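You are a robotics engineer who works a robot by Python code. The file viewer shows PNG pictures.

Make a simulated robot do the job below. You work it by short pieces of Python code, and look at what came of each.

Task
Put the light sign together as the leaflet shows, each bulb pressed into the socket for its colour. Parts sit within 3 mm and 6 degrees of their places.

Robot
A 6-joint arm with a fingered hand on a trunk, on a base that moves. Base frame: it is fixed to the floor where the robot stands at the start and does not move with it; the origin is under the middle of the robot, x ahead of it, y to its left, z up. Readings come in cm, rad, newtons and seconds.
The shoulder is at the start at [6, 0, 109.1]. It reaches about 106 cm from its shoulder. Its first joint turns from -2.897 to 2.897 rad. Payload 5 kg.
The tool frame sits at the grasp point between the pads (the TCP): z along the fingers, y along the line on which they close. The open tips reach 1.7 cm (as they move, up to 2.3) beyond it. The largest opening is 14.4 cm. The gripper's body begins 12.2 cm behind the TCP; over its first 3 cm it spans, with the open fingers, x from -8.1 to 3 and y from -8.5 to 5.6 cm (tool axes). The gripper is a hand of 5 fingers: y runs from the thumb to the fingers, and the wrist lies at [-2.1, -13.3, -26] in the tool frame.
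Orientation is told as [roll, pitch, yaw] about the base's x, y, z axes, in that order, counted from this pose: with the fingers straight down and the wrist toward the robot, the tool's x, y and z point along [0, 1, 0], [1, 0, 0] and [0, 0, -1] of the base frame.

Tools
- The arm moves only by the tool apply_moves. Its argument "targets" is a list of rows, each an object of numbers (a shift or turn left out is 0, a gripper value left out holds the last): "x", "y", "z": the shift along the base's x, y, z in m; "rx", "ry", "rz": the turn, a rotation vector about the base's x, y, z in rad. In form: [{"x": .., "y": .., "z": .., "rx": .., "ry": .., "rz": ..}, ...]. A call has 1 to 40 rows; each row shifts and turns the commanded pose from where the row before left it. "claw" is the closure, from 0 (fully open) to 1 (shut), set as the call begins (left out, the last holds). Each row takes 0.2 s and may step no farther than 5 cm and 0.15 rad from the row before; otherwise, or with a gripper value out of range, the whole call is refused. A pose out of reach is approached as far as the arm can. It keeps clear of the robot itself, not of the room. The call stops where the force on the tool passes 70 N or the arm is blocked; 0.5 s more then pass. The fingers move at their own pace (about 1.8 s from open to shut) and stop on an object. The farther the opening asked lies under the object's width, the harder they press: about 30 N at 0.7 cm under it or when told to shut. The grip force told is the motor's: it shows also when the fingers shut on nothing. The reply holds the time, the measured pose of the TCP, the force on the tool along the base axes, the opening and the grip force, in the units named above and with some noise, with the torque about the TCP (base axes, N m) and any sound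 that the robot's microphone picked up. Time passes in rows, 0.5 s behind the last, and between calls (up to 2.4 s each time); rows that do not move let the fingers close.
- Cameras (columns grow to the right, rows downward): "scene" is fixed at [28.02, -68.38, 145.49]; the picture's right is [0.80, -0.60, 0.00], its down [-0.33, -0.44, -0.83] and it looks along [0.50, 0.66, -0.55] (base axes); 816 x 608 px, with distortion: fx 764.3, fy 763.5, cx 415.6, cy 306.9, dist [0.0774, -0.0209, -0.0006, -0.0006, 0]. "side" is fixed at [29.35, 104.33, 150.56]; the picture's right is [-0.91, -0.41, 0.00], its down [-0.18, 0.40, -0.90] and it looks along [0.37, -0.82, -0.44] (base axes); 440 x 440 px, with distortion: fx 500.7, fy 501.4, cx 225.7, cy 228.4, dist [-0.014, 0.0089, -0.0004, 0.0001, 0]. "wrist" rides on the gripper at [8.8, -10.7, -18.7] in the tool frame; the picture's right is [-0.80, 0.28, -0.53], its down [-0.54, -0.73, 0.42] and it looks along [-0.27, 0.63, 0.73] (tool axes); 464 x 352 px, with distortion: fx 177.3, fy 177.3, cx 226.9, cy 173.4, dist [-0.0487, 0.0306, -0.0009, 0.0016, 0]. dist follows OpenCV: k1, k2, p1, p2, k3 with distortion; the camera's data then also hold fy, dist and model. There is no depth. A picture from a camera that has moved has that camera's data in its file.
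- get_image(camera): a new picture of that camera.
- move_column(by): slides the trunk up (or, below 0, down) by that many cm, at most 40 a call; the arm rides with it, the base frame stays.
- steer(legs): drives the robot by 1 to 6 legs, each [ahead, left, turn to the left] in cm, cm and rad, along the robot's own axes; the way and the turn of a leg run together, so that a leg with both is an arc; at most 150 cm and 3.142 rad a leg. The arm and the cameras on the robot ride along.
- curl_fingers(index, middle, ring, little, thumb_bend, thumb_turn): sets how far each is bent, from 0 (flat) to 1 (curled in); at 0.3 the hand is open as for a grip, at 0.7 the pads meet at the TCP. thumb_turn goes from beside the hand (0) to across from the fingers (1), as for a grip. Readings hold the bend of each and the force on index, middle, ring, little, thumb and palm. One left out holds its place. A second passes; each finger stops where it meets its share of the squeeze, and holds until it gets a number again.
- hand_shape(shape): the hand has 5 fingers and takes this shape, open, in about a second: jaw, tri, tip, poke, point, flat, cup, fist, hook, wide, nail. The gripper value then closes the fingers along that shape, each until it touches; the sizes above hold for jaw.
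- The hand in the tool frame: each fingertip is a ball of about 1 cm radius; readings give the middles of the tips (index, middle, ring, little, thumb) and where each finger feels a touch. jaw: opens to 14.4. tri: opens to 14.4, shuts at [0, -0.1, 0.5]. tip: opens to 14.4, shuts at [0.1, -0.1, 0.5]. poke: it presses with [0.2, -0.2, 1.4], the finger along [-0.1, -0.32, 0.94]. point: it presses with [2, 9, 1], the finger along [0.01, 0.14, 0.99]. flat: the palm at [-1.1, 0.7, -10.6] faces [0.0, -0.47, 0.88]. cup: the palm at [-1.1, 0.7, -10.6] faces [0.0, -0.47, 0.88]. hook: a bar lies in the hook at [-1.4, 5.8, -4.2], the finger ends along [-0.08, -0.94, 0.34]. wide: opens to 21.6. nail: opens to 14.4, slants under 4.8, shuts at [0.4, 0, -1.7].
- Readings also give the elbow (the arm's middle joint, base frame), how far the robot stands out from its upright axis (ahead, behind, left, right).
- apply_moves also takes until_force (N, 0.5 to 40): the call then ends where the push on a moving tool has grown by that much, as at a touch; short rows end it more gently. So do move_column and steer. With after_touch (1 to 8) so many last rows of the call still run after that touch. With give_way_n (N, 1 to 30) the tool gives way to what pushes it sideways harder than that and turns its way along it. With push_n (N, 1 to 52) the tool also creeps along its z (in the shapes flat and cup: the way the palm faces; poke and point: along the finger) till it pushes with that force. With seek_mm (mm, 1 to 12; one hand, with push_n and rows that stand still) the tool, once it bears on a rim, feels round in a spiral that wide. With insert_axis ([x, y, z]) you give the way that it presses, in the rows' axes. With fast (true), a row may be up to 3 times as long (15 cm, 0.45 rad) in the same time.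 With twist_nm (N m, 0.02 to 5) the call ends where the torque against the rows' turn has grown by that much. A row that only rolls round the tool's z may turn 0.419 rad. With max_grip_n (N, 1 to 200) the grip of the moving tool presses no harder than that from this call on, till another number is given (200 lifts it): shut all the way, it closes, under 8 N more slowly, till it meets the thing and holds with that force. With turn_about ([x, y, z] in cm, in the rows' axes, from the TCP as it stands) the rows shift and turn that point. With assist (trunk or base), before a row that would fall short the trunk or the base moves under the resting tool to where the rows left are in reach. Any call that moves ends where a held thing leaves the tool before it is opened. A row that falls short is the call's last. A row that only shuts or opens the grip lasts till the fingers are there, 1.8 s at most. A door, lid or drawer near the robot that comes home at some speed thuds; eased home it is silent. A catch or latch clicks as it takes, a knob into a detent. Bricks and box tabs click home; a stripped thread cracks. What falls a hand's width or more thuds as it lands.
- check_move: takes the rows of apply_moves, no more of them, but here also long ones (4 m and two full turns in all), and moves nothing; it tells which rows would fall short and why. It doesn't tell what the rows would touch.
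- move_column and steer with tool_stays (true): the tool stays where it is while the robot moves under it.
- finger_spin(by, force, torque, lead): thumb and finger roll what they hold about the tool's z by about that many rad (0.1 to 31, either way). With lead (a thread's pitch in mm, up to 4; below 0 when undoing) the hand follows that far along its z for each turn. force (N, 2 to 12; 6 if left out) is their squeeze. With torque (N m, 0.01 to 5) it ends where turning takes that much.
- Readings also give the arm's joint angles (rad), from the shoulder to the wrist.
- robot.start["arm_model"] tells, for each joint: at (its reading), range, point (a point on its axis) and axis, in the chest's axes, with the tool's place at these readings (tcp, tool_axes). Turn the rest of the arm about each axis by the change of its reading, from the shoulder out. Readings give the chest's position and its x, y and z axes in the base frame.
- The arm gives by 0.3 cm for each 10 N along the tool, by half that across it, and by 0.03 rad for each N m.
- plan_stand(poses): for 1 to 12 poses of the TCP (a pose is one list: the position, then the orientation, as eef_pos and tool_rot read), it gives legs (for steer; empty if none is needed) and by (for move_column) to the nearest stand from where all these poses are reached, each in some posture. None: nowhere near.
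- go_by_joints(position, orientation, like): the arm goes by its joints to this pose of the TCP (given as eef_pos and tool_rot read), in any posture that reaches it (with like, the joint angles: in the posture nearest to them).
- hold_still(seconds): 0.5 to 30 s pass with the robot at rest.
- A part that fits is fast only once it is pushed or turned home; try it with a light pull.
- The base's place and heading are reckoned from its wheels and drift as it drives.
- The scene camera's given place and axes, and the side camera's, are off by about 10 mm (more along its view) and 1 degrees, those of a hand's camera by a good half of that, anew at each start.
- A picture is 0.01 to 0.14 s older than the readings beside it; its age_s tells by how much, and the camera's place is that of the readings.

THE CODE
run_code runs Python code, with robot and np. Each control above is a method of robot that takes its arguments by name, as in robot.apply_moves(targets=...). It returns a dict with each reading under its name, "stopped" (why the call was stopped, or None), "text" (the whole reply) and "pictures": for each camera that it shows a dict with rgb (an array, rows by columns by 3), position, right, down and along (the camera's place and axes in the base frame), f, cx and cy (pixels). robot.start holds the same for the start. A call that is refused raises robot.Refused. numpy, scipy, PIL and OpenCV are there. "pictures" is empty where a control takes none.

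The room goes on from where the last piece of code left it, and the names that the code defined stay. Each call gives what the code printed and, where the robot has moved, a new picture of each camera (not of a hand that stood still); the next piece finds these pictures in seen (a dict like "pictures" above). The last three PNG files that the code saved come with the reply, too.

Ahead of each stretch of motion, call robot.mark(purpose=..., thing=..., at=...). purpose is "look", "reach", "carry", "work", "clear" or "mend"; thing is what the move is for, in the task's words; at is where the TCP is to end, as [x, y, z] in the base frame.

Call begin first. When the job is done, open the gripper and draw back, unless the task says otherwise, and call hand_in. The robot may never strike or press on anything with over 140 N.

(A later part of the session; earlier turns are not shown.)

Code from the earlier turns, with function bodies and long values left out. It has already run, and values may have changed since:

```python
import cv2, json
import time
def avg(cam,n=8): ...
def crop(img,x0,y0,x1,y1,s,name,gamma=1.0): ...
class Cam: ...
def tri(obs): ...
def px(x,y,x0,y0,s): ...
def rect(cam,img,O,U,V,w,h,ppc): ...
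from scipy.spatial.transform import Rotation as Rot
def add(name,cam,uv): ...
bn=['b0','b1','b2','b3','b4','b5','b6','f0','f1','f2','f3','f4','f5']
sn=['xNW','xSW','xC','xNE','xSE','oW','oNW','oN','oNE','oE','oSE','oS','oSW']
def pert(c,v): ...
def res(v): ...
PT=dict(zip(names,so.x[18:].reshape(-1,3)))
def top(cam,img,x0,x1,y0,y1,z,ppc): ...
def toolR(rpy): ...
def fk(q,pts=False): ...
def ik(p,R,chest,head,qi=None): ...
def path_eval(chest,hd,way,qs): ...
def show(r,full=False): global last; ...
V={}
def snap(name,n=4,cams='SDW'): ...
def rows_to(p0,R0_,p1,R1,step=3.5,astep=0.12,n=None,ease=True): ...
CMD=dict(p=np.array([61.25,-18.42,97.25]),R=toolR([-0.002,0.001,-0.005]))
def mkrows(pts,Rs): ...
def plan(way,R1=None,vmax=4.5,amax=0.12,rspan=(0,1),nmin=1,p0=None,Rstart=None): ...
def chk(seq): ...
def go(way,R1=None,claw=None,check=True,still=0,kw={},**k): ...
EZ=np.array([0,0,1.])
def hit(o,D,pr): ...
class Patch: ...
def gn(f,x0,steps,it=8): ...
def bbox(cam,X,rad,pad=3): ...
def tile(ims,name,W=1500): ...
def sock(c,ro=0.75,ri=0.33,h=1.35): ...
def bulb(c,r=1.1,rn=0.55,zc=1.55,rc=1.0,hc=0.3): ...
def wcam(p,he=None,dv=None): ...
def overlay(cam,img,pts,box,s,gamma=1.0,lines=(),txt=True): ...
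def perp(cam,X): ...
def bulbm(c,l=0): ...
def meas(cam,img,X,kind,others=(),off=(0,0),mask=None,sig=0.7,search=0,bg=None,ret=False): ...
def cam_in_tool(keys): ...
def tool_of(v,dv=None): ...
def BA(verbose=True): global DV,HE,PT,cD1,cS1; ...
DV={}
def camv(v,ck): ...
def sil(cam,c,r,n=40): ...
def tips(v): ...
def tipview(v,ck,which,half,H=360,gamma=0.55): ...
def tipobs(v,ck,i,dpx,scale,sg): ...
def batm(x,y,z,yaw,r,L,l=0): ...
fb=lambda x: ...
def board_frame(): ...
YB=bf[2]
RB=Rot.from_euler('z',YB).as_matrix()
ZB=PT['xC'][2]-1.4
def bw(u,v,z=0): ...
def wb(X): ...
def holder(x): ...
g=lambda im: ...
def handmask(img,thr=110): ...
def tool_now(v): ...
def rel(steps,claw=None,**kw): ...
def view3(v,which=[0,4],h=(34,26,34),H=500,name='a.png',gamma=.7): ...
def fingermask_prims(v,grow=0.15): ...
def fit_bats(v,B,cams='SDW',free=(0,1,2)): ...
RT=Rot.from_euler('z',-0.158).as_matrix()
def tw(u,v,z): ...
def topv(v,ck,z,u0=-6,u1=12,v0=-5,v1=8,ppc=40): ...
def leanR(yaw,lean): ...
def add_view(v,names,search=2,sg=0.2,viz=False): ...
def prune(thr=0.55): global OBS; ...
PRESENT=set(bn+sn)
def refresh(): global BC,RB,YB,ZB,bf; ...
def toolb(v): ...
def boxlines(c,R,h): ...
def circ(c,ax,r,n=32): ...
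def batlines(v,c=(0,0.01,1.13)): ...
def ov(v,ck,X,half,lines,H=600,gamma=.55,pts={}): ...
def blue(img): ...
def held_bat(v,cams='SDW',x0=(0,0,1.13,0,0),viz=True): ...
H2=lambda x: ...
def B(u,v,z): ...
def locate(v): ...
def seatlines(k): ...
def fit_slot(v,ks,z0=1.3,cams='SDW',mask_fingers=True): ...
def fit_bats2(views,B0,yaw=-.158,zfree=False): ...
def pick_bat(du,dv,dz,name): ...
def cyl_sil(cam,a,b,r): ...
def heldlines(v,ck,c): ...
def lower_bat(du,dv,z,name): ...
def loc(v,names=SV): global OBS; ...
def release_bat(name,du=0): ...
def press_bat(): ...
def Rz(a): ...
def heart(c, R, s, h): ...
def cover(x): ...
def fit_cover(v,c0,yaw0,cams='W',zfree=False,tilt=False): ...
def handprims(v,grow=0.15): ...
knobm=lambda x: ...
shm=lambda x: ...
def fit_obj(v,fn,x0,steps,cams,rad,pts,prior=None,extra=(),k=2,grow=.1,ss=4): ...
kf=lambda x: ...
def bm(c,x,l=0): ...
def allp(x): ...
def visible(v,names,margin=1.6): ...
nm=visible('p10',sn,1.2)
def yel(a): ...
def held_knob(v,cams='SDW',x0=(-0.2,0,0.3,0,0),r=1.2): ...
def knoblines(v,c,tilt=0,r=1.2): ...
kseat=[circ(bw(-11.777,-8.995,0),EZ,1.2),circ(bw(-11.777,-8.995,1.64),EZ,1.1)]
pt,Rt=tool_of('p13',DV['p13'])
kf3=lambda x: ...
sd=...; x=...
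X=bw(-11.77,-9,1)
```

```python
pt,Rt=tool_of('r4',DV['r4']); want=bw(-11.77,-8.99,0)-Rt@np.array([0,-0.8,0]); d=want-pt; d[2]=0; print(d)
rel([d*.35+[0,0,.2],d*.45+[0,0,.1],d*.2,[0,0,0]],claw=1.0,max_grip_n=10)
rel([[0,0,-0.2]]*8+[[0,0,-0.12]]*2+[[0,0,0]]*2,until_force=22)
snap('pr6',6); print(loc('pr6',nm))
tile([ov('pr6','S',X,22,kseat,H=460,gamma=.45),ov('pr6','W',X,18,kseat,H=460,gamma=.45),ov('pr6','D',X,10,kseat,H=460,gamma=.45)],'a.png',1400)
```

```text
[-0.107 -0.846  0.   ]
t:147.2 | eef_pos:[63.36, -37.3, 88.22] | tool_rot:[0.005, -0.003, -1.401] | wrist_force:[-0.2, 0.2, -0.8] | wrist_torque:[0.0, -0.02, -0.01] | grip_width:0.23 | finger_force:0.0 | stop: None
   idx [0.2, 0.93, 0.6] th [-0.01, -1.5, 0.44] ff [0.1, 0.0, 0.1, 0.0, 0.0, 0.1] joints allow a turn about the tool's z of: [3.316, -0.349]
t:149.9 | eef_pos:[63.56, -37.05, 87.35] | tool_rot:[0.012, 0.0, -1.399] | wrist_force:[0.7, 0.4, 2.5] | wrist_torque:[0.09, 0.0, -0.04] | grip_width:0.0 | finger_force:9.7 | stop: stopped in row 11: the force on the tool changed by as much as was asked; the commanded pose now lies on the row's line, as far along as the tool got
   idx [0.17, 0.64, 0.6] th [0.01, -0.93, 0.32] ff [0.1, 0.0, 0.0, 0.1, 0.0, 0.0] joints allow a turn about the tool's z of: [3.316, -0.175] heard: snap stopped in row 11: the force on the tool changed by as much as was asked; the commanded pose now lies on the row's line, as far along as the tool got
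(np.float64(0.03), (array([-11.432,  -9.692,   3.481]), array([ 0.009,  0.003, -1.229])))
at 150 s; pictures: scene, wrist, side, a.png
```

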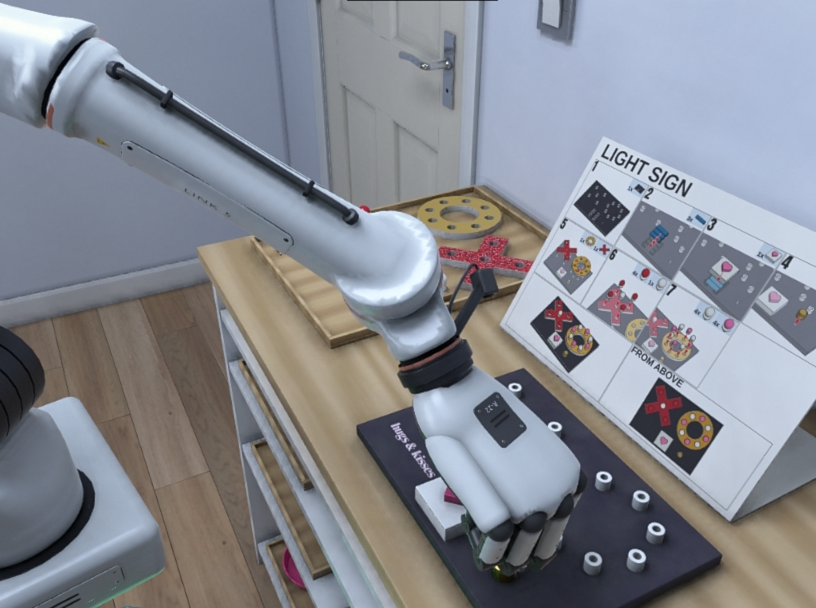

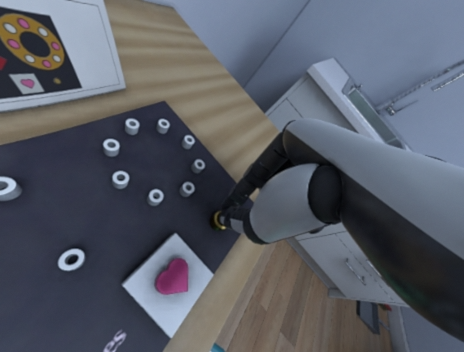

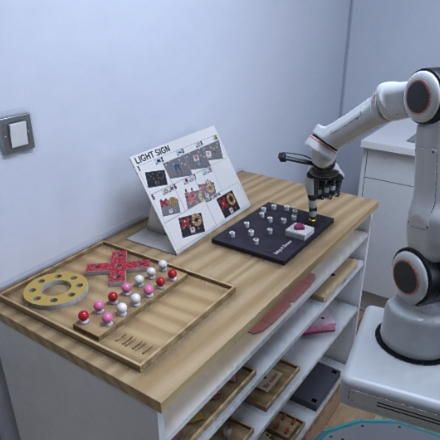

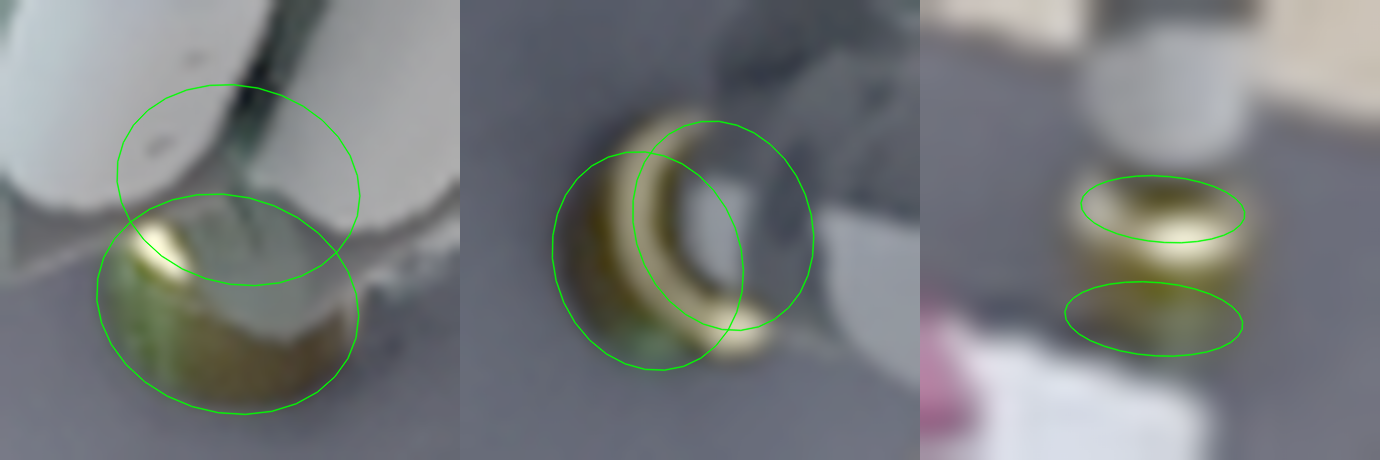

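```python
_hit0=hit
def hit(o,D,pr):
    if pr[0]!='plate': return _hit0(o,D,pr)
    c,R,h,ins=pr[1:5]; ol=(o-c)@R; Dl=D@R; N=len(D); t=np.full(N,np.inf); sub=np.zeros(N,int)
    for i,z in enumerate(np.linspace(0,-h,10)):
        tt=(z-ol[2])/Dl[:,2]; x=ol[0]+Dl[:,0]*tt; y=ol[1]+Dl[:,1]*tt
        m,hole=ins(x,y)
        if i==0: inh=hole
        new=m&~np.isfinite(t); t[new]=tt[new]; sub[new]=1 if i==0 else 2
        if i>0: sub[new&inh]=3
    left=inh&~np.isfinite(t); t[left]=tt[left]; sub[left]=3
    return t,np.zeros((N,3)),sub
def Xins(L,w,a,rh):
    def f(x,y):
        ax,ay=np.abs(x),np.abs(y); b=((ax<L)&(ay<w))|((ay<L)&(ax<w)); p,q=np.maximum(ax,ay),np.minimum(ax,ay)
        hole=(x*x+y*y<rh*rh)|((p-a)**2+q*q<rh*rh); return b&~hole,hole
    return f
def Oins(ro,ri,a,rh):
    def f(x,y):
        r=np.hypot(x,y); t=(np.arctan2(y,x)+np.pi/8)%(np.pi/4)-np.pi/8; hole=(r*np.cos(t)-a)**2+(r*np.sin(t))**2<rh*rh
        return (r<ro)&(r>ri)&~hole,hole
    return f
def plate(kind,x,dim):
    R=Rot.from_rotvec([x[4],x[5],0]).as_matrix()@Rz(x[3]) if len(x)>4 else Rz(x[3])
    return [(0,('plate',np.array(x[:3]),R,dim[4],(Xins if kind=='X' else Oins)(*dim[:4])))]
cX=PT['XC']; aX=np.arctan2(*(PT['X2']-PT['X4'])[1::-1]); cO=np.mean([PT['O%d'%i] for i in range(1,9)],0); aO=np.arctan2(*(PT['O2']-PT['O6'])[1::-1])-np.pi/2
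print(cX,aX,cO,aO)
bulbprims=lambda:[(0,('sph',PT[n]-EZ*dz,1.35)) for n in bn if n in PRESENT for dz in (0,1.0)]
def fit_plate(kind,x0,dim0,views,free_dim=True,steps=None,ss=2,prior=None,extra=()):
    ps=[]; R_=8.3
    for v,ck in views:
        cam=camv(v,ck); ring=circ(np.array(x0[:3]),EZ,R_,24); uv=cam.proj(np.vstack([ring,ring-EZ*1.6]))
        p=Patch(cam,V[v][ck]['rgb'],(uv[:,0].min()-2,uv[:,1].min()-2,uv[:,0].max()+3,uv[:,1].max()+3),ss=ss)
        p.m&=p.near(plate(kind,x0,dim0),3)&~p.near(bulbprims()+handprims(v,0.25)+list(extra),1)
        if ck=='S':
            m=np.zeros(V[v][ck]['rgb'].shape[:2],np.uint8); cv2.fillPoly(m,[np.array([[600,133],[497,324],[735,525],[816,420],[816,230]])],1)
            if x0[0]>95: p.m&=m[p.box[1]:p.box[3],p.box[0]:p.box[2]]==0
        ps.append(p)
    n=len(x0); st=[.05,.05,.05,.008,.008,.008][:n]; x0=np.array(x0,float); pr=np.full(n,9.) if prior is None else np.array(prior)
    if free_dim:
        x,e,sd=gn(lambda x:np.concatenate([p.res(plate(kind,x[:n],x[n:])) for p in ps]),np.r_[x0,dim0],st+[.05]*5,8); xx,dim=x[:n],x[n:]
    else:
        xx,e,sd=gn(lambda x:np.concatenate([p.res(plate(kind,x,dim0)) for p in ps]+[(x-x0)/pr*20]),x0,st,8); dim=dim0
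    return xx,dim,[p.viz(plate(kind,xx,dim),230) for p in ps]
t0=time.time()
xX,dX,ims=fit_plate('X',[*cX,aX],[7.8,1.9,5.8,.87,1.4],[('pr6','S'),('pr6','D'),('h9','W'),('h6','W')][1:]+[('start','S')]); print(xX,dX)
xO,dO,ims2=fit_plate('O',[*cO,aO],[7.6,3.4,5.6,.87,1.4],[('start','S'),('pr6','D'),('h5','W'),('mid1','W')]); print(xO,dO,time.time()-t0)
tile(ims+ims2,'a.png',1900)
```

```text
[103.261  10.549  84.093] 0.5668946629810542 [110.846  26.036  84.055] -0.15611672596400128
[103.248  10.573  84.01    0.578] [8.26  1.966 5.759 0.84  1.623]
[110.711  26.02   84.074  -0.16 ] [7.64  3.529 5.585 0.84  1.423] 39.94774270057678
at 150 s; pictures: a.png
```

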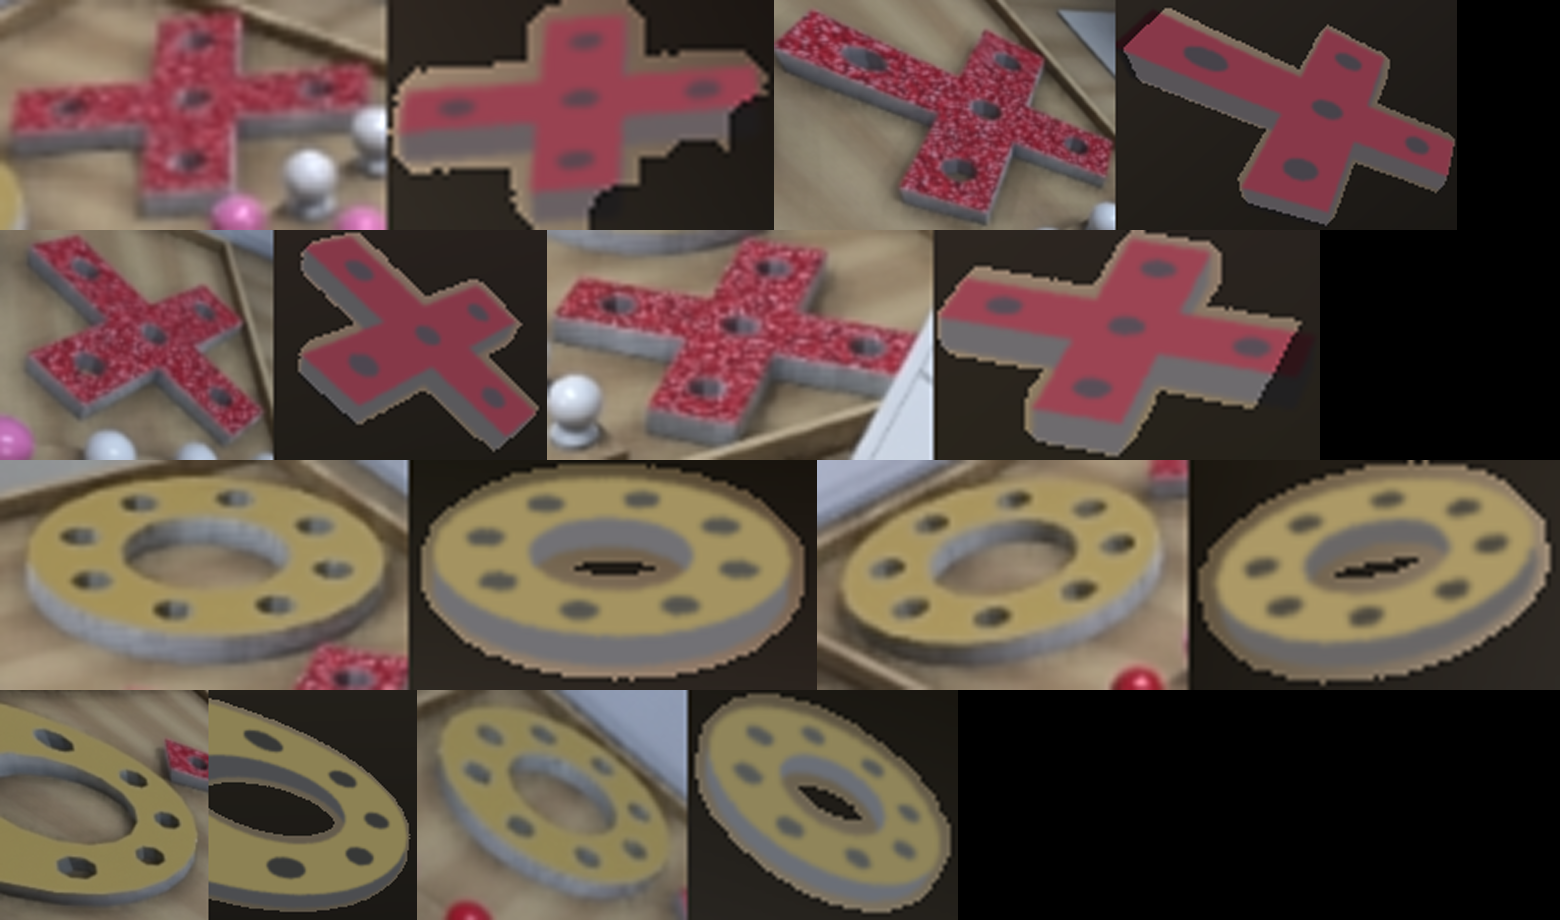

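```python
dX=np.array([8.26,1.966,5.79,0.87,1.4]); dO=np.array([7.64,3.53,5.595,0.87,1.4]); xX[2]=84.03
robot.mark(purpose='reach',thing='red X',at=[103.25,10.57,84.35])
YX=xX[3]-np.pi/4
RX=toolR([0,0,YX])@Rot.from_rotvec([0.015,0,0]).as_matrix(); print(RX@[0,-4,0])
p0=CMD['p'].copy()
go([p0+[0.2,0.4,2.2],p0+[4,9,4.2],[77,-6,92],[90,8,91.5],[100,10.5,90.3],[103.3,10.5,87.3]],RX,claw=1-7.0/14.4,vmax=4.4,rspan=(0.08,0.7))
snap('hx',6); print(last['fingertips'])
nm=[n for n in visible('hx',bn)]; print(nm)
xx,_,ims=fit_plate('X',xX,dX,[('hx','W')],False,prior=[9,9,.001,9]); pt,Rt=tool_of('hx'); print(xx,Rt.T@(xx[:3]-pt),tool_now('hx')[::2])
kf3=lambda x:knobm([*bw(x[0],x[1],x[2]),1.19,1.64])
tile(ims+[tipview('hx','W',[0,4],60,460),tipview('hx','S',[0,4],50,460),ov('hx','S',bw(-11.77,-9,1),22,kseat,H=300)],'a.png',1900)
```

```text
[-3.914  0.824  0.06 ]
t:154.5 | eef_pos:[103.33, 10.41, 87.28] | tool_rot:[-0.002, 0.013, -0.21] | wrist_force:[0.0, 0.3, 0.2] | wrist_torque:[0.0, 0.0, 0.03] | grip_width:6.87 | finger_force:0.1 | stop: None
   idx [0.01, 4.47, 0.6] th [0.01, -4.59, 0.44] ff [0.0, 0.0, 0.1, 0.1, 0.1, 0.0] joints allow a turn about the tool's z of: [1.222, -1.396]
[[0.01, 4.47, 0.6], [-1.19, -0.44, -6.65], [-3.51, -1.05, -7.87], [-5.18, -1.19, -8.84], [0.01, -4.59, 0.44]]
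['b3', 'b4', 'b5']
[103.37   10.497  84.03    0.572] [ 0.135 -0.121  3.273] (array([103.503,  10.341,  87.302]), array([-0.003,  0.012, -0.209]))
at 155 s; pictures: scene, wrist, side, a.png
```

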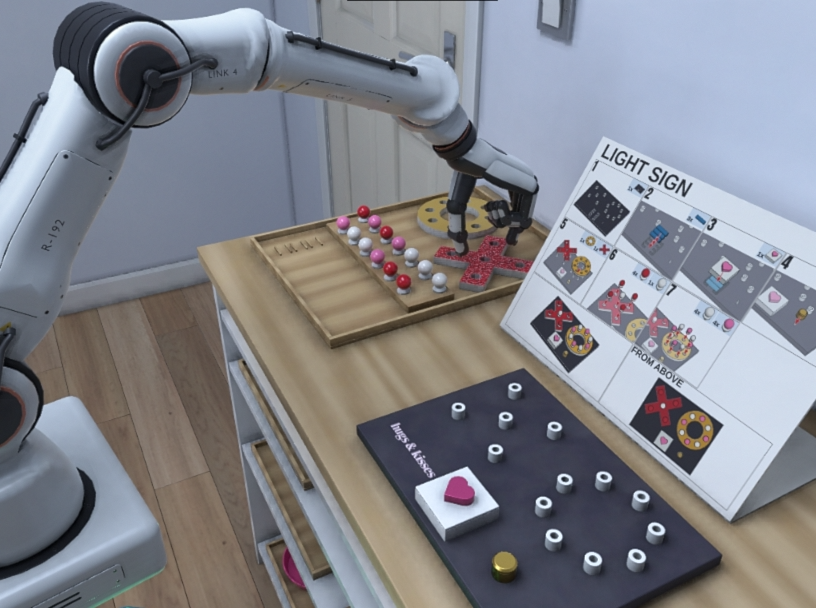

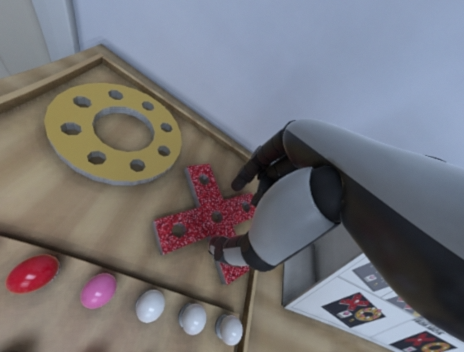

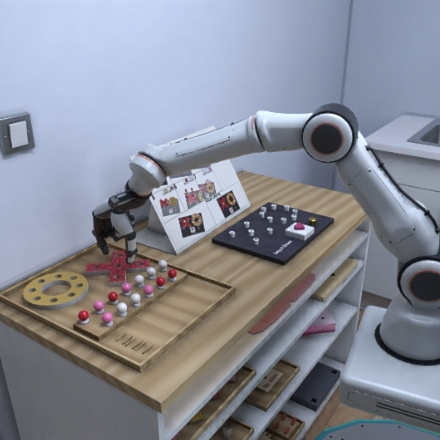

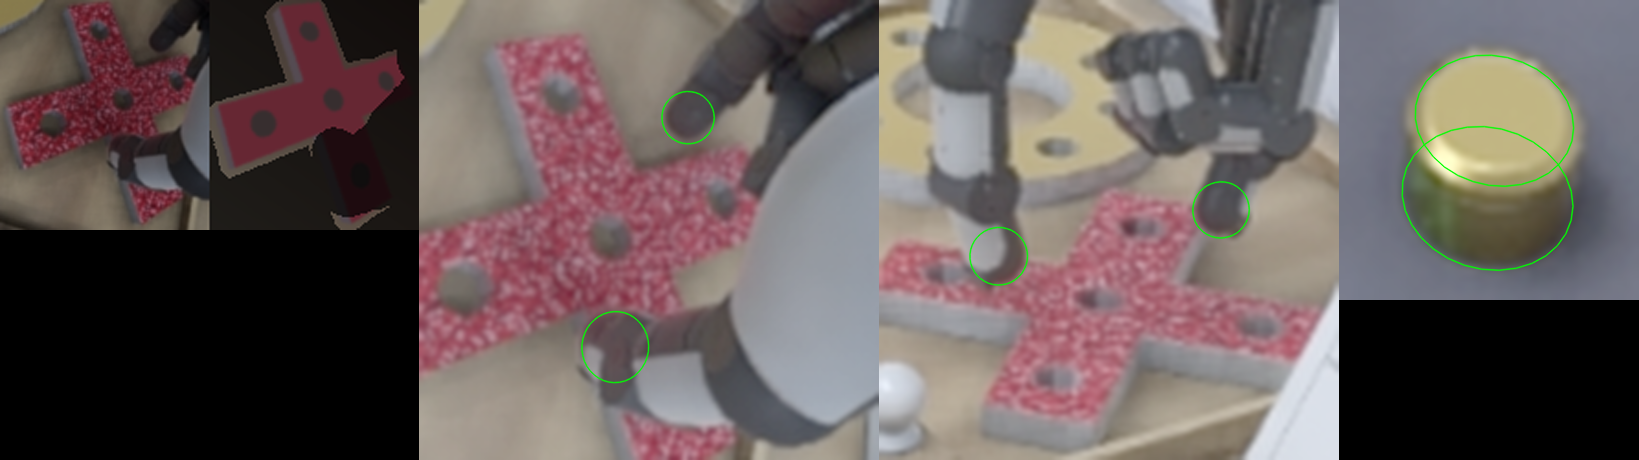

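```python
d=Rt@np.array([0.115,-0.155,0]); d[2]=0; rv=RX[:,0]*-0.035
rel([list(d*.5+[0,0,-0.8])+list(rv*.5),list(d*.5+[0,0,-0.8])+list(rv*.5),[0,0,-0.6],[0,0,-0.35]]+[[0,0,-0.15]]*6,until_force=3.5)
if last['eef_pos'][2]<84.55:
    rel([[0,0,0]]*3,claw=1.0,max_grip_n=12)
    robot.mark(purpose='carry',thing='red X',at=list(bw(0,8.5,1.8)))
    if last['grip_width']>4.5: rel([[0,0,0.2],[0,0,0.5],[0,0,0.7],[0,0,0],[0,0,0],[0,0,0]])
snap('lx',6); pt,Rt=tool_of('lx')
xx,_,ims=fit_plate('X',[*(pt+Rt@[0.02,0.07,0.3]),xX[3],0,0],dX,[('lx','W'),('lx','S'),('lx','D')],False); print(xx,Rt.T@(xx[:3]-pt),tool_now('lx')[::2])
tile(ims+[tipview('lx','W',[0,4],50,400),tipview('lx','S',[0,4],50,400)],'a.png',1900)
```

```text
t:157.1 | eef_pos:[103.23, 10.48, 84.41] | tool_rot:[-0.004, -0.018, -0.209] | wrist_force:[-0.2, -0.3, 0.0] | wrist_torque:[0.01, 0.05, 0.04] | grip_width:6.9 | finger_force:0.0 | stop: stopped in row 9: the force on the tool changed by as much as was asked; the commanded pose now lies on the row's line, as far along as the tool got
   idx [0.01, 4.47, 0.6] th [0.02, -4.76, 0.31] ff [0.0, 0.0, 0.1, 0.0, 0.7, 0.0] touch: [-, -, -, -, [0.5, -5.22, 1.7]] joints allow a turn about the tool's z of: [1.396, -0.175] stopped in row 9: the force on the tool changed by as much as was asked; the commanded pose now lies on the row's line, as far along as the tool got
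t:158.8 | eef_pos:[103.23, 10.49, 84.43] | tool_rot:[-0.004, -0.018, -0.209] | wrist_force:[0.3, 0.2, 0.6] | wrist_torque:[0.07, 0.1, -0.03] | grip_width:5.78 | finger_force:12.1 | stop: None
   idx [0.18, 3.94, 0.62] th [0.02, -4.08, 0.45] ff [11.9, 0.0, 0.1, 0.0, 13.2, 0.1] mean force: [-0.06, 0.28, 0.75] touch: [[0.09, 3.42, 0.68], -, -, -, [0.11, -3.6, 0.55]] joints allow a turn about the tool's z of: [1.396, -0.175]
t:160.2 | eef_pos:[103.21, 10.44, 85.77] | tool_rot:[-0.004, -0.02, -0.209] | wrist_force:[-0.6, -0.3, -0.7] | wrist_torque:[0.03, 0.0, 0.01] | grip_width:5.79 | finger_force:11.8 | stop: None
   idx [0.18, 3.94, 0.62] th [0.02, -4.08, 0.45] ff [12.1, 0.1, 0.0, 0.0, 12.1, 0.1] mean force: [-0.24, 0.26, -0.71] touch: [[-0.01, 3.36, 0.63], -, -, -, [0.02, -3.51, 0.4]] joints allow a turn about the tool's z of: [1.396, -0.175]
[103.397  10.503  85.498   0.577   0.     -0.005] [0.039 0.032 0.397] (array([103.35 ,  10.475,  85.894]), array([-0.005, -0.021, -0.21 ]))
at 160 s; pictures: scene, wrist, side, a.png
```

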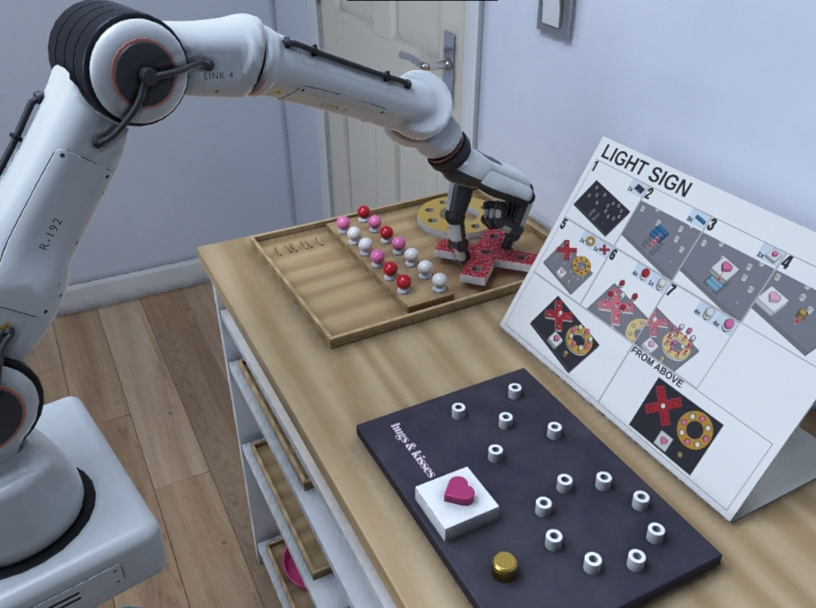

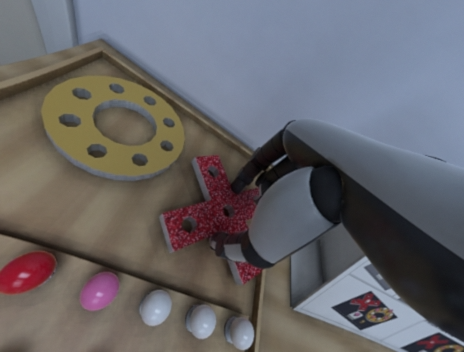

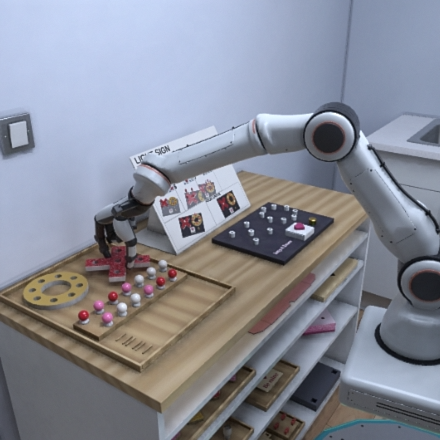

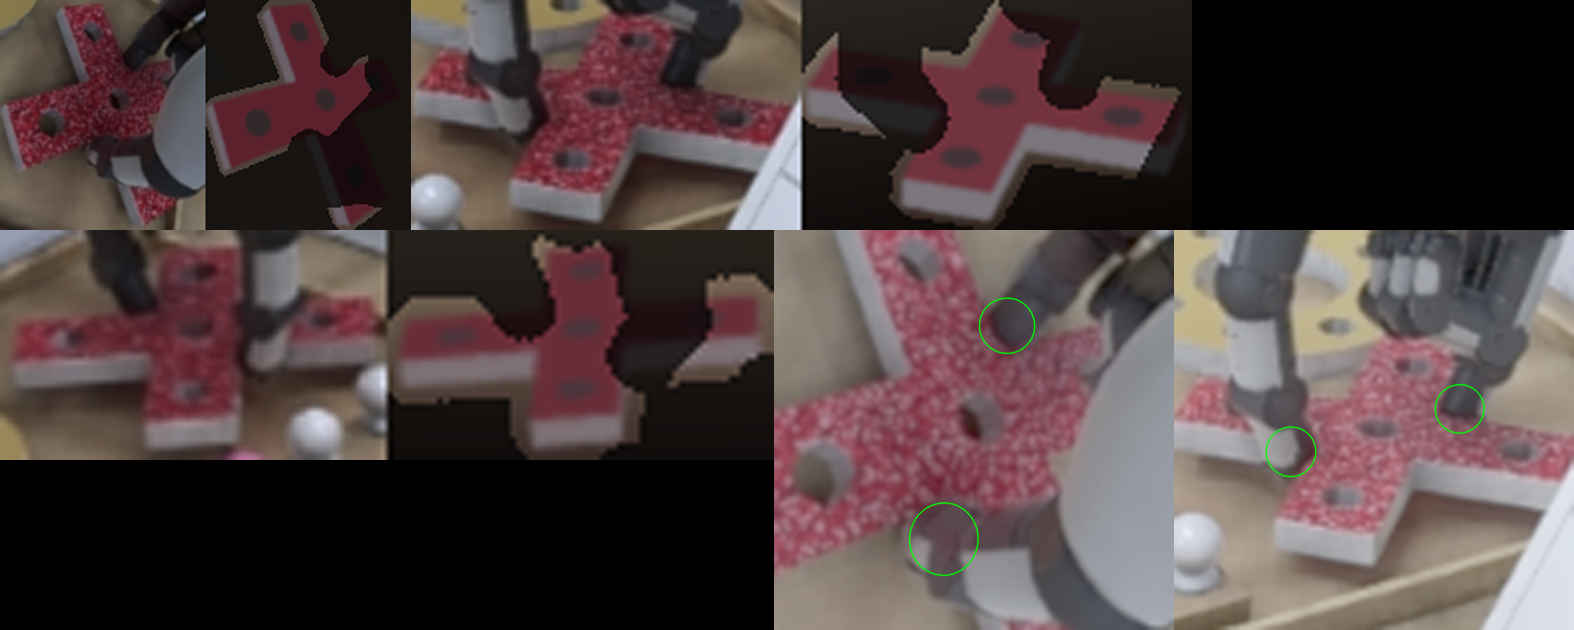

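```python
RXp=Rz(YB+np.pi/4-0.577)@CMD['R']; XC=PT['xC'].copy()
tgt=np.r_[XC[:2],ZB+3.95]-np.r_[(RXp@[0.04,0.03,0.4])[:2],0]
go([CMD['p']+[-0.4,0,2.6],[100,10.2,90.3],[86,7.5,90.8],[79.5,-8,90.2],list(tgt+[0.1,2,0.8]),tgt],RXp,vmax=3.6,rspan=(0.2,0.9))
snap('px',8); pt,Rt=tool_of('px')
sockprims=lambda names:[(0,('cyl',PT[n]-EZ*1.4,PT[n],0.95)) for n in names]
xx,_,ims=fit_plate('X',[*(pt+Rt@[0.04,0.03,0.4]),YB+np.pi/4,0,0],dX,[('px','W'),('px','S'),('px','D')],False,ss=3)
def rep(xx,y0): print('centre',wb(xx[:3]),'yaw',round(xx[3]-y0,4),'tilt uv',RB.T@np.r_[xx[4:6],0])
rep(xx,YB+np.pi/4); print(wb(XC),Rt.T@(xx[:3]-pt),toolb('px'),wb(last['eef_pos']))
tile([cv2.resize(i,None,fx=1.5,fy=1.5) for i in ims],'a.png',1900)
```

```text
t:164.3 | eef_pos:[78.04, -21.03, 87.98] | tool_rot:[-0.001, -0.024, -0.17] | wrist_force:[0.9, -0.8, -0.6] | wrist_torque:[-0.02, -0.02, -0.02] | grip_width:5.67 | finger_force:12.0 | stop: None
   idx [0.04, 3.9, 0.65] th [0.07, -4.1, 0.45] ff [12.7, 0.0, 0.0, 0.0, 12.9, 0.1] touch: [[-0.03, 3.37, 0.62], -, -, -, [0.01, -3.34, 0.5]] joints allow a turn about the tool's z of: [0.0, -1.745]
centre [0.076 8.476 3.702] yaw -0.0146 tilt uv [ 0.003 -0.009  0.   ]
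[-0.002  8.51   1.4  ] [0.064 0.039 0.41 ] (array([0.027, 8.413, 4.112]), array([-0.002, -0.023, -0.002])) [0.062 8.583 4.018]
at 164 s; pictures: scene, wrist, side, a.png
```

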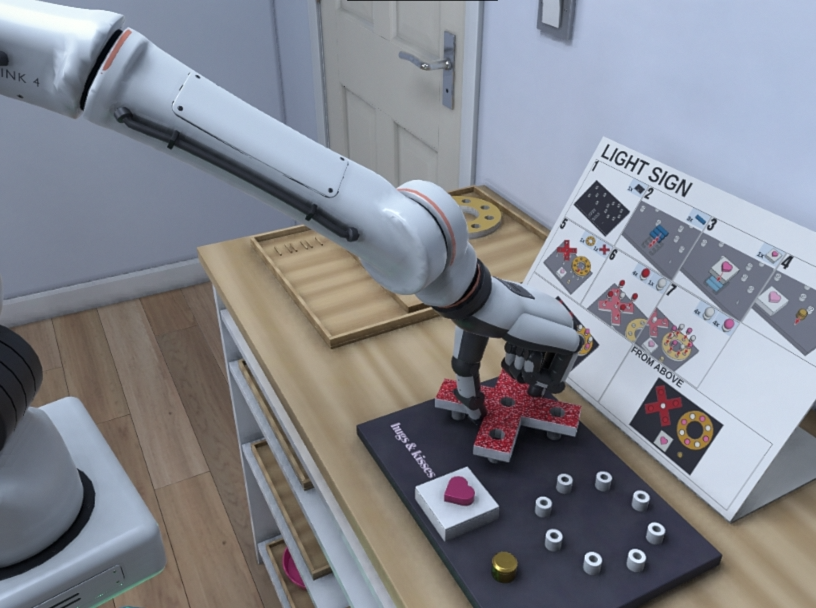

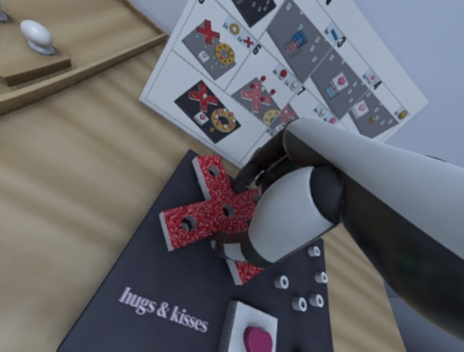

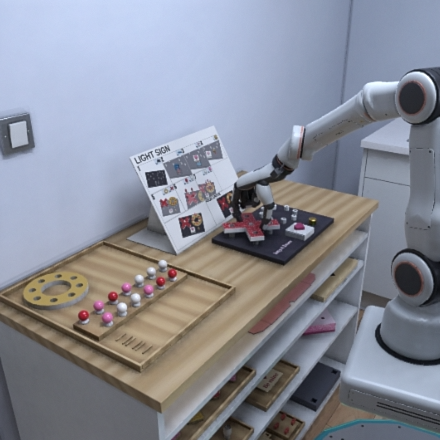

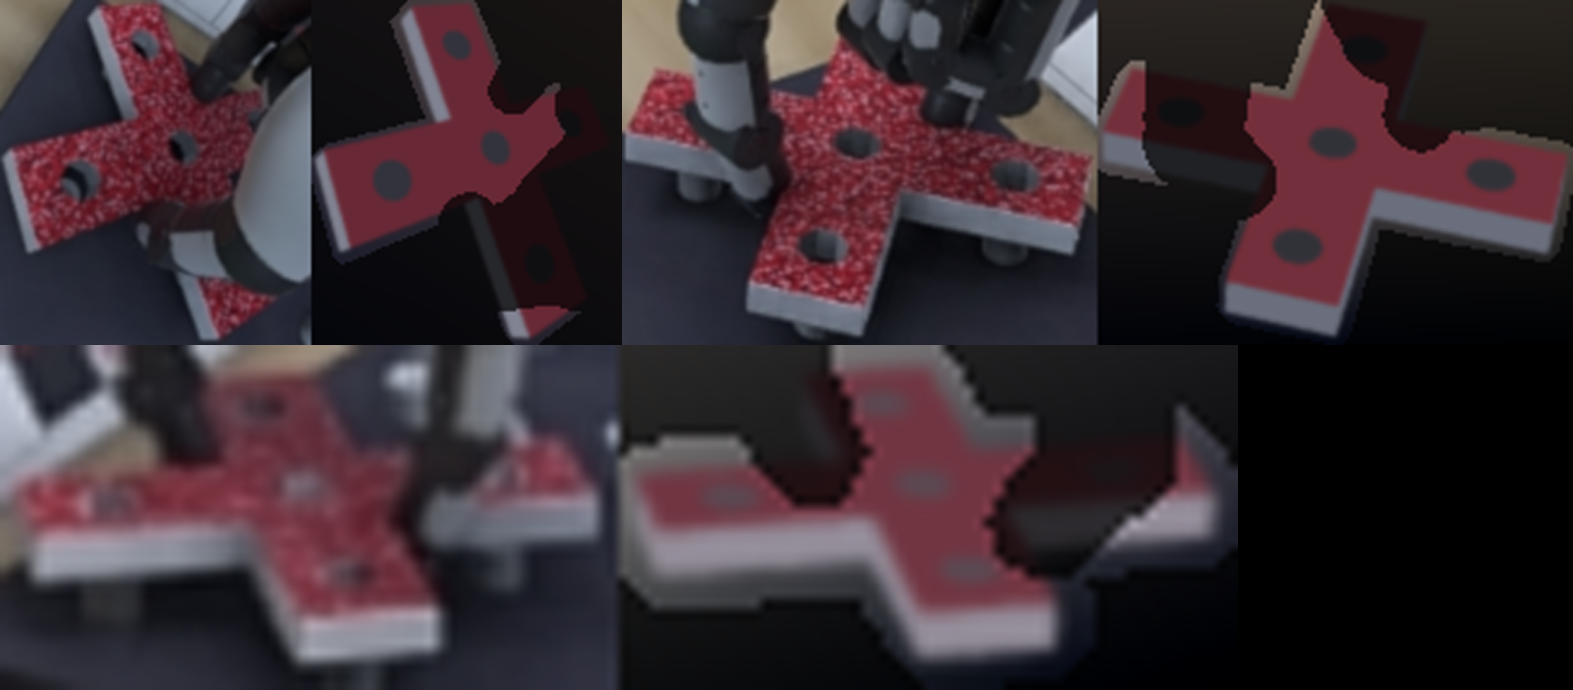

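```python
cam=camv('px','W'); print({n:cam.proj(PT[n])[0].round() for n in sn[5:]})
OV=['oSW','oS','oSE','oE']
print(loc('px',OV+['oNE'] if False else OV)); pt,Rt=tool_of('px',DV['px'])
for vs,pr in (('WSD',None),('WS',None),('SD',None),('S',[9,9,.05,9,.02,.02]),('W',[9,9,.05,9,.02,.02])):
    x2_,_,ims=fit_plate('X',xx,dX,[('px',c) for c in vs],False,ss=3,prior=pr); print(vs,end=' '); rep(x2_,YB+np.pi/4)
```

```text
{'oW': array([278., 250.]), 'oNW': array([286., 231.]), 'oN': array([302., 233.]), 'oNE': array([316., 250.]), 'oE': array([323., 276.]), 'oSE': array([318., 299.]), 'oS': array([302., 303.]), 'oSW': array([283., 281.])}
(np.float64(0.033), (array([0.058, 8.506, 4.054]), array([-0.001, -0.023,  0.   ])))
WSD centre [0.117 8.561 3.635] yaw -0.0126 tilt uv [ 0.006 -0.009  0.   ]
WS centre [0.124 8.571 3.634] yaw -0.0116 tilt uv [ 0.009 -0.009  0.   ]
SD centre [0.091 8.478 3.675] yaw -0.0156 tilt uv [-0.001 -0.009  0.   ]
S centre [0.074 8.422 3.765] yaw -0.0185 tilt uv [ 0.006 -0.012  0.   ]
W centre [0.02  8.664 3.856] yaw -0.0118 tilt uv [0.022 0.007 0.   ]
at 164 s; pictures: none, as the robot has not moved
```

```python
rv=RB@np.array([-0.003,0.007,0.013])
robot.mark(purpose='carry',thing='red X',at=list(CMD['p']+B(-0.1,-0.02,-2.25)))
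rel([list(B(-0.07,-0.015,-0.2))+list(rv*.6),list(B(-0.03,-0.005,-0.2))+list(rv*.4)]+[[0,0,-0.15]]*14,until_force=3.5)
snap('px2',8); print(loc('px2',OV)); pt,Rt=tool_of('px2',DV['px2'])
xx,_,ims=fit_plate('X',[*(pt+Rt@[0.05,0.04,0.41]),YB+np.pi/4,0,0],dX,[('px2',c) for c in 'WSD'],False,ss=3); rep(xx,YB+np.pi/4)
tile([cv2.resize(i,None,fx=1.6,fy=1.6) for i in ims[:2]],'a.png',1900)
```

```text
t:166.6 | eef_pos:[77.84, -21.06, 87.02] | tool_rot:[-0.003, -0.012, -0.159] | wrist_force:[1.1, -0.1, 0.2] | wrist_torque:[0.0, 0.04, -0.03] | grip_width:5.77 | finger_force:12.3 | stop: stopped in row 9: the force on the tool changed by as much as was asked; the commanded pose now lies on the row's line, as far along as the tool got
   idx [0.08, 3.97, 0.51] th [0.03, -3.93, 0.35] ff [13.7, 0.1, 0.1, 0.0, 13.9, 0.0] touch: [[-0.02, 3.33, 0.58], -, -, -, [-0.02, -3.4, 0.44]] joints allow a turn about the tool's z of: [0.0, -1.745] stopped in row 9: the force on the tool changed by as much as was asked; the commanded pose now lies on the row's line, as far along as the tool got
(np.float64(0.043), (array([-0.108,  8.473,  3.082]), array([-0.005, -0.01 ,  0.012])))
centre [0.009 8.487 2.714] yaw 0.0102 tilt uv [0.008 0.021 0.   ]
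at 167 s; pictures: scene, wrist, side, a.png
```

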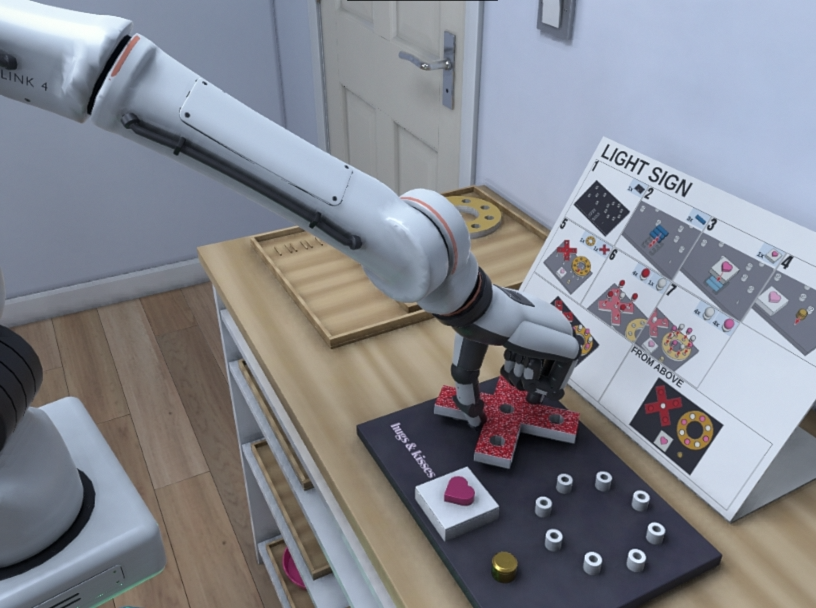

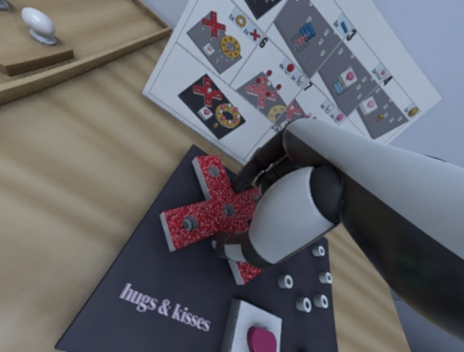

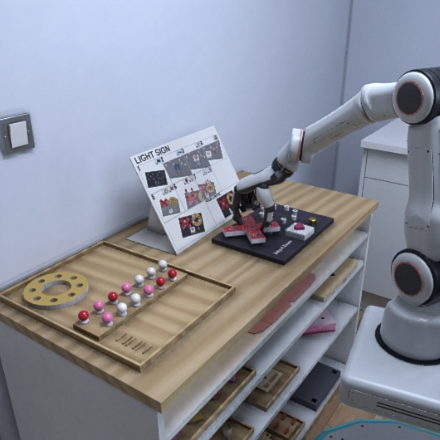

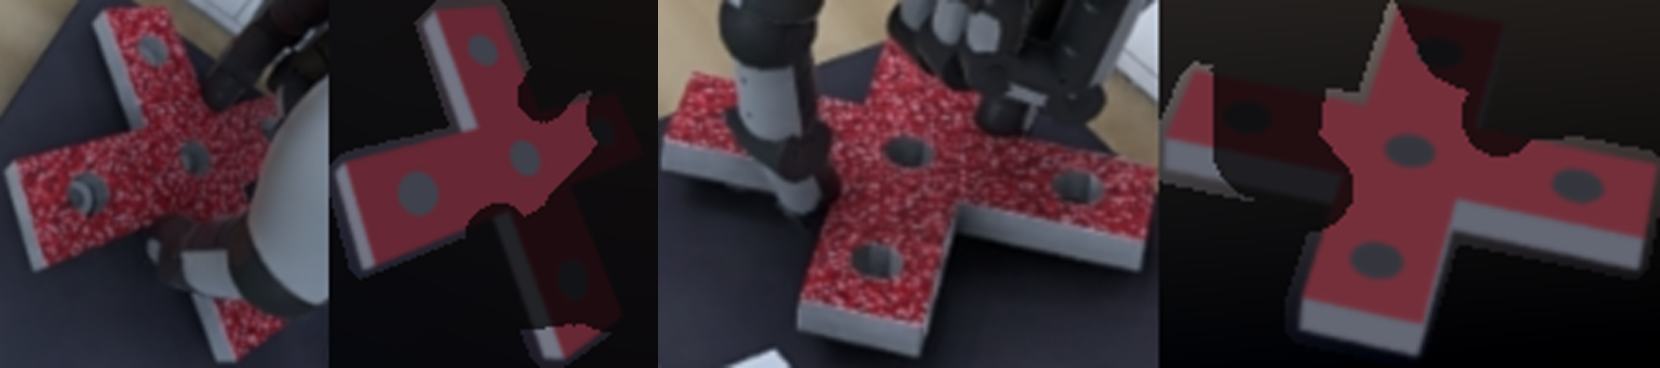

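```python
rv=RB@np.array([0,-0.008,-0.008])
rel([list(B(0.0,0.03,0.02))+list(rv),[0,0,0]]+[[0,0,-0.12]]*11,until_force=4.5)
snap('px3',8); print(loc('px3',OV)); pt,Rt=tool_of('px3',DV['px3'])
xx,_,ims=fit_plate('X',[*(pt+Rt@[0.05,0.04,0.39]),YB+np.pi/4,0,0],dX,[('px3',c) for c in 'WSD'],False,ss=3); rep(xx,YB+np.pi/4)
tile([cv2.resize(i,None,fx=1.6,fy=1.6) for i in ims[:2]],'a.png',1900)
```

```text
t:169.6 | eef_pos:[77.86, -21.15, 85.69] | tool_rot:[-0.008, -0.021, -0.168] | wrist_force:[0.1, -0.7, -0.1] | wrist_torque:[0.0, -0.05, 0.01] | grip_width:5.76 | finger_force:12.2 | stop: None
   idx [0.08, 3.97, 0.51] th [0.03, -3.93, 0.35] ff [14.3, 0.0, 0.0, 0.1, 14.3, 0.0] touch: [[0.06, 3.43, 0.62], -, -, -, [0.05, -3.45, 0.46]] joints allow a turn about the tool's z of: [0.0, -1.745]
(np.float64(0.033), (array([-0.134,  8.486,  1.802]), array([-0.01 , -0.021,  0.005])))
centre [-0.009  8.537  1.443] yaw 0.001 tilt uv [0.006 0.006 0.   ]
at 170 s; pictures: scene, wrist, side, a.png
```

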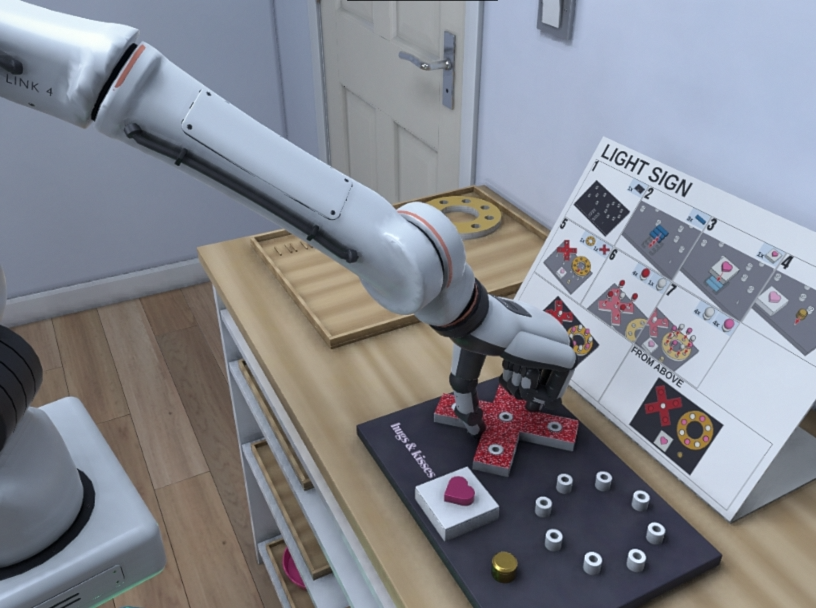

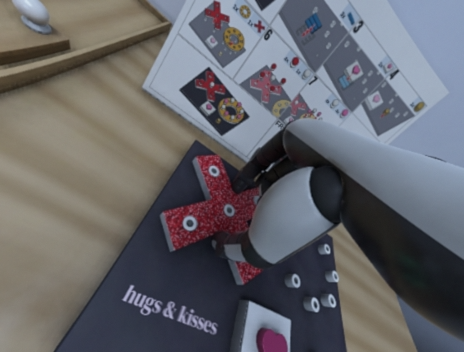

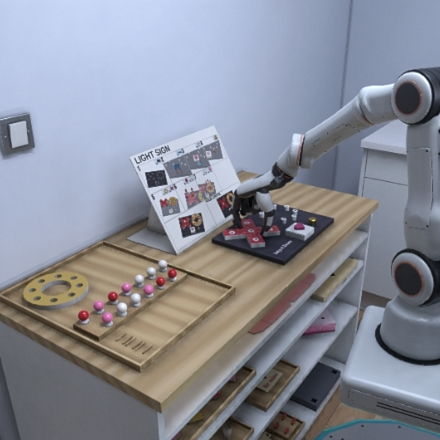

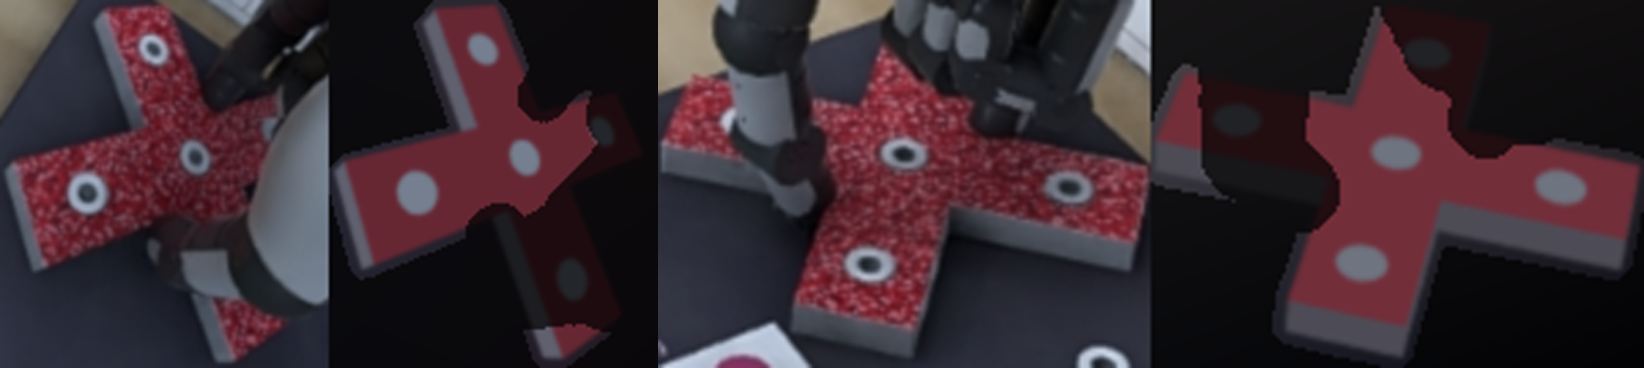

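```python
rel([[0,0,-0.08]]*3,until_force=4)
robot.mark(purpose='clear',thing='red X',at=list(bw(0,9.5,6.0)))
rel([[0,0,0],[0,0,0.4],[0,0,1.0],B(0,0.2,1.5),B(0,0.8,1.5)],claw=1-6.8/14.4)
snap('rx',8)
def topc(v,ck,c,z,half=14,ppc=26):
    im=rect(camv(v,ck),(255*(V[v][ck]['rgb']/255.)**.7).astype(np.uint8),np.r_[c[:2],z]+RT@np.array([half,half,0]),-RT[:,1],-RT[:,0],2*half,2*half,ppc).copy()
    for u in range(-half,half+1,2):
        for w in range(-half,half+1,2): cv2.circle(im,(int((half-w)*ppc),int((half-u)*ppc)),3 if (u==0 or w==0) else 1,(255,0,0),-1)
    return im
tile([topc('lx','W',xO,83.87),topc('rx','D',xO,83.87)],'a.png',1500)
xo2,_,ims=fit_plate('O',[*xO[:2],84.03,xO[3]],dO,[('lx','W'),('hx','W'),('rx','D'),('hx','D'),('h9','S')],False,ss=2); print(xo2)
```

```text
t:170.8 | eef_pos:[77.86, -21.1, 85.69] | tool_rot:[-0.008, -0.021, -0.169] | wrist_force:[0.1, -1.2, 0.7] | wrist_torque:[-0.03, -0.06, 0.0] | grip_width:5.76 | finger_force:11.8 | stop: stopped in row 3: the force on the tool changed by as much as was asked; the commanded pose now lies on the row's line, as far along as the tool got
   idx [0.05, 3.88, 0.6] th [0.03, -3.93, 0.35] ff [14.1, 0.0, 0.0, 0.1, 14.4, 0.0] touch: [[0.02, 3.4, 0.58], -, -, -, [-0.01, -3.43, 0.42]] joints allow a turn about the tool's z of: [0.0, -1.745] stopped in row 3: the force on the tool changed by as much as was asked; the commanded pose now lies on the row's line, as far along as the tool got
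t:172.9 | eef_pos:[77.9, -20.16, 89.97] | tool_rot:[-0.008, -0.019, -0.169] | wrist_force:[0.6, 0.1, -0.7] | wrist_torque:[-0.01, 0.05, -0.04] | grip_width:6.74 | finger_force:0.0 | stop: None
   idx [0.03, 4.32, 0.64] th [-0.01, -4.5, 0.37] ff [0.0, 0.0, 0.0, 0.1, 0.0, 0.0] joints allow a turn about the tool's z of: [0.0, -1.745]
[110.924  26.049  84.017  -0.158]
at 173 s; pictures: scene, wrist, side, a.png
```

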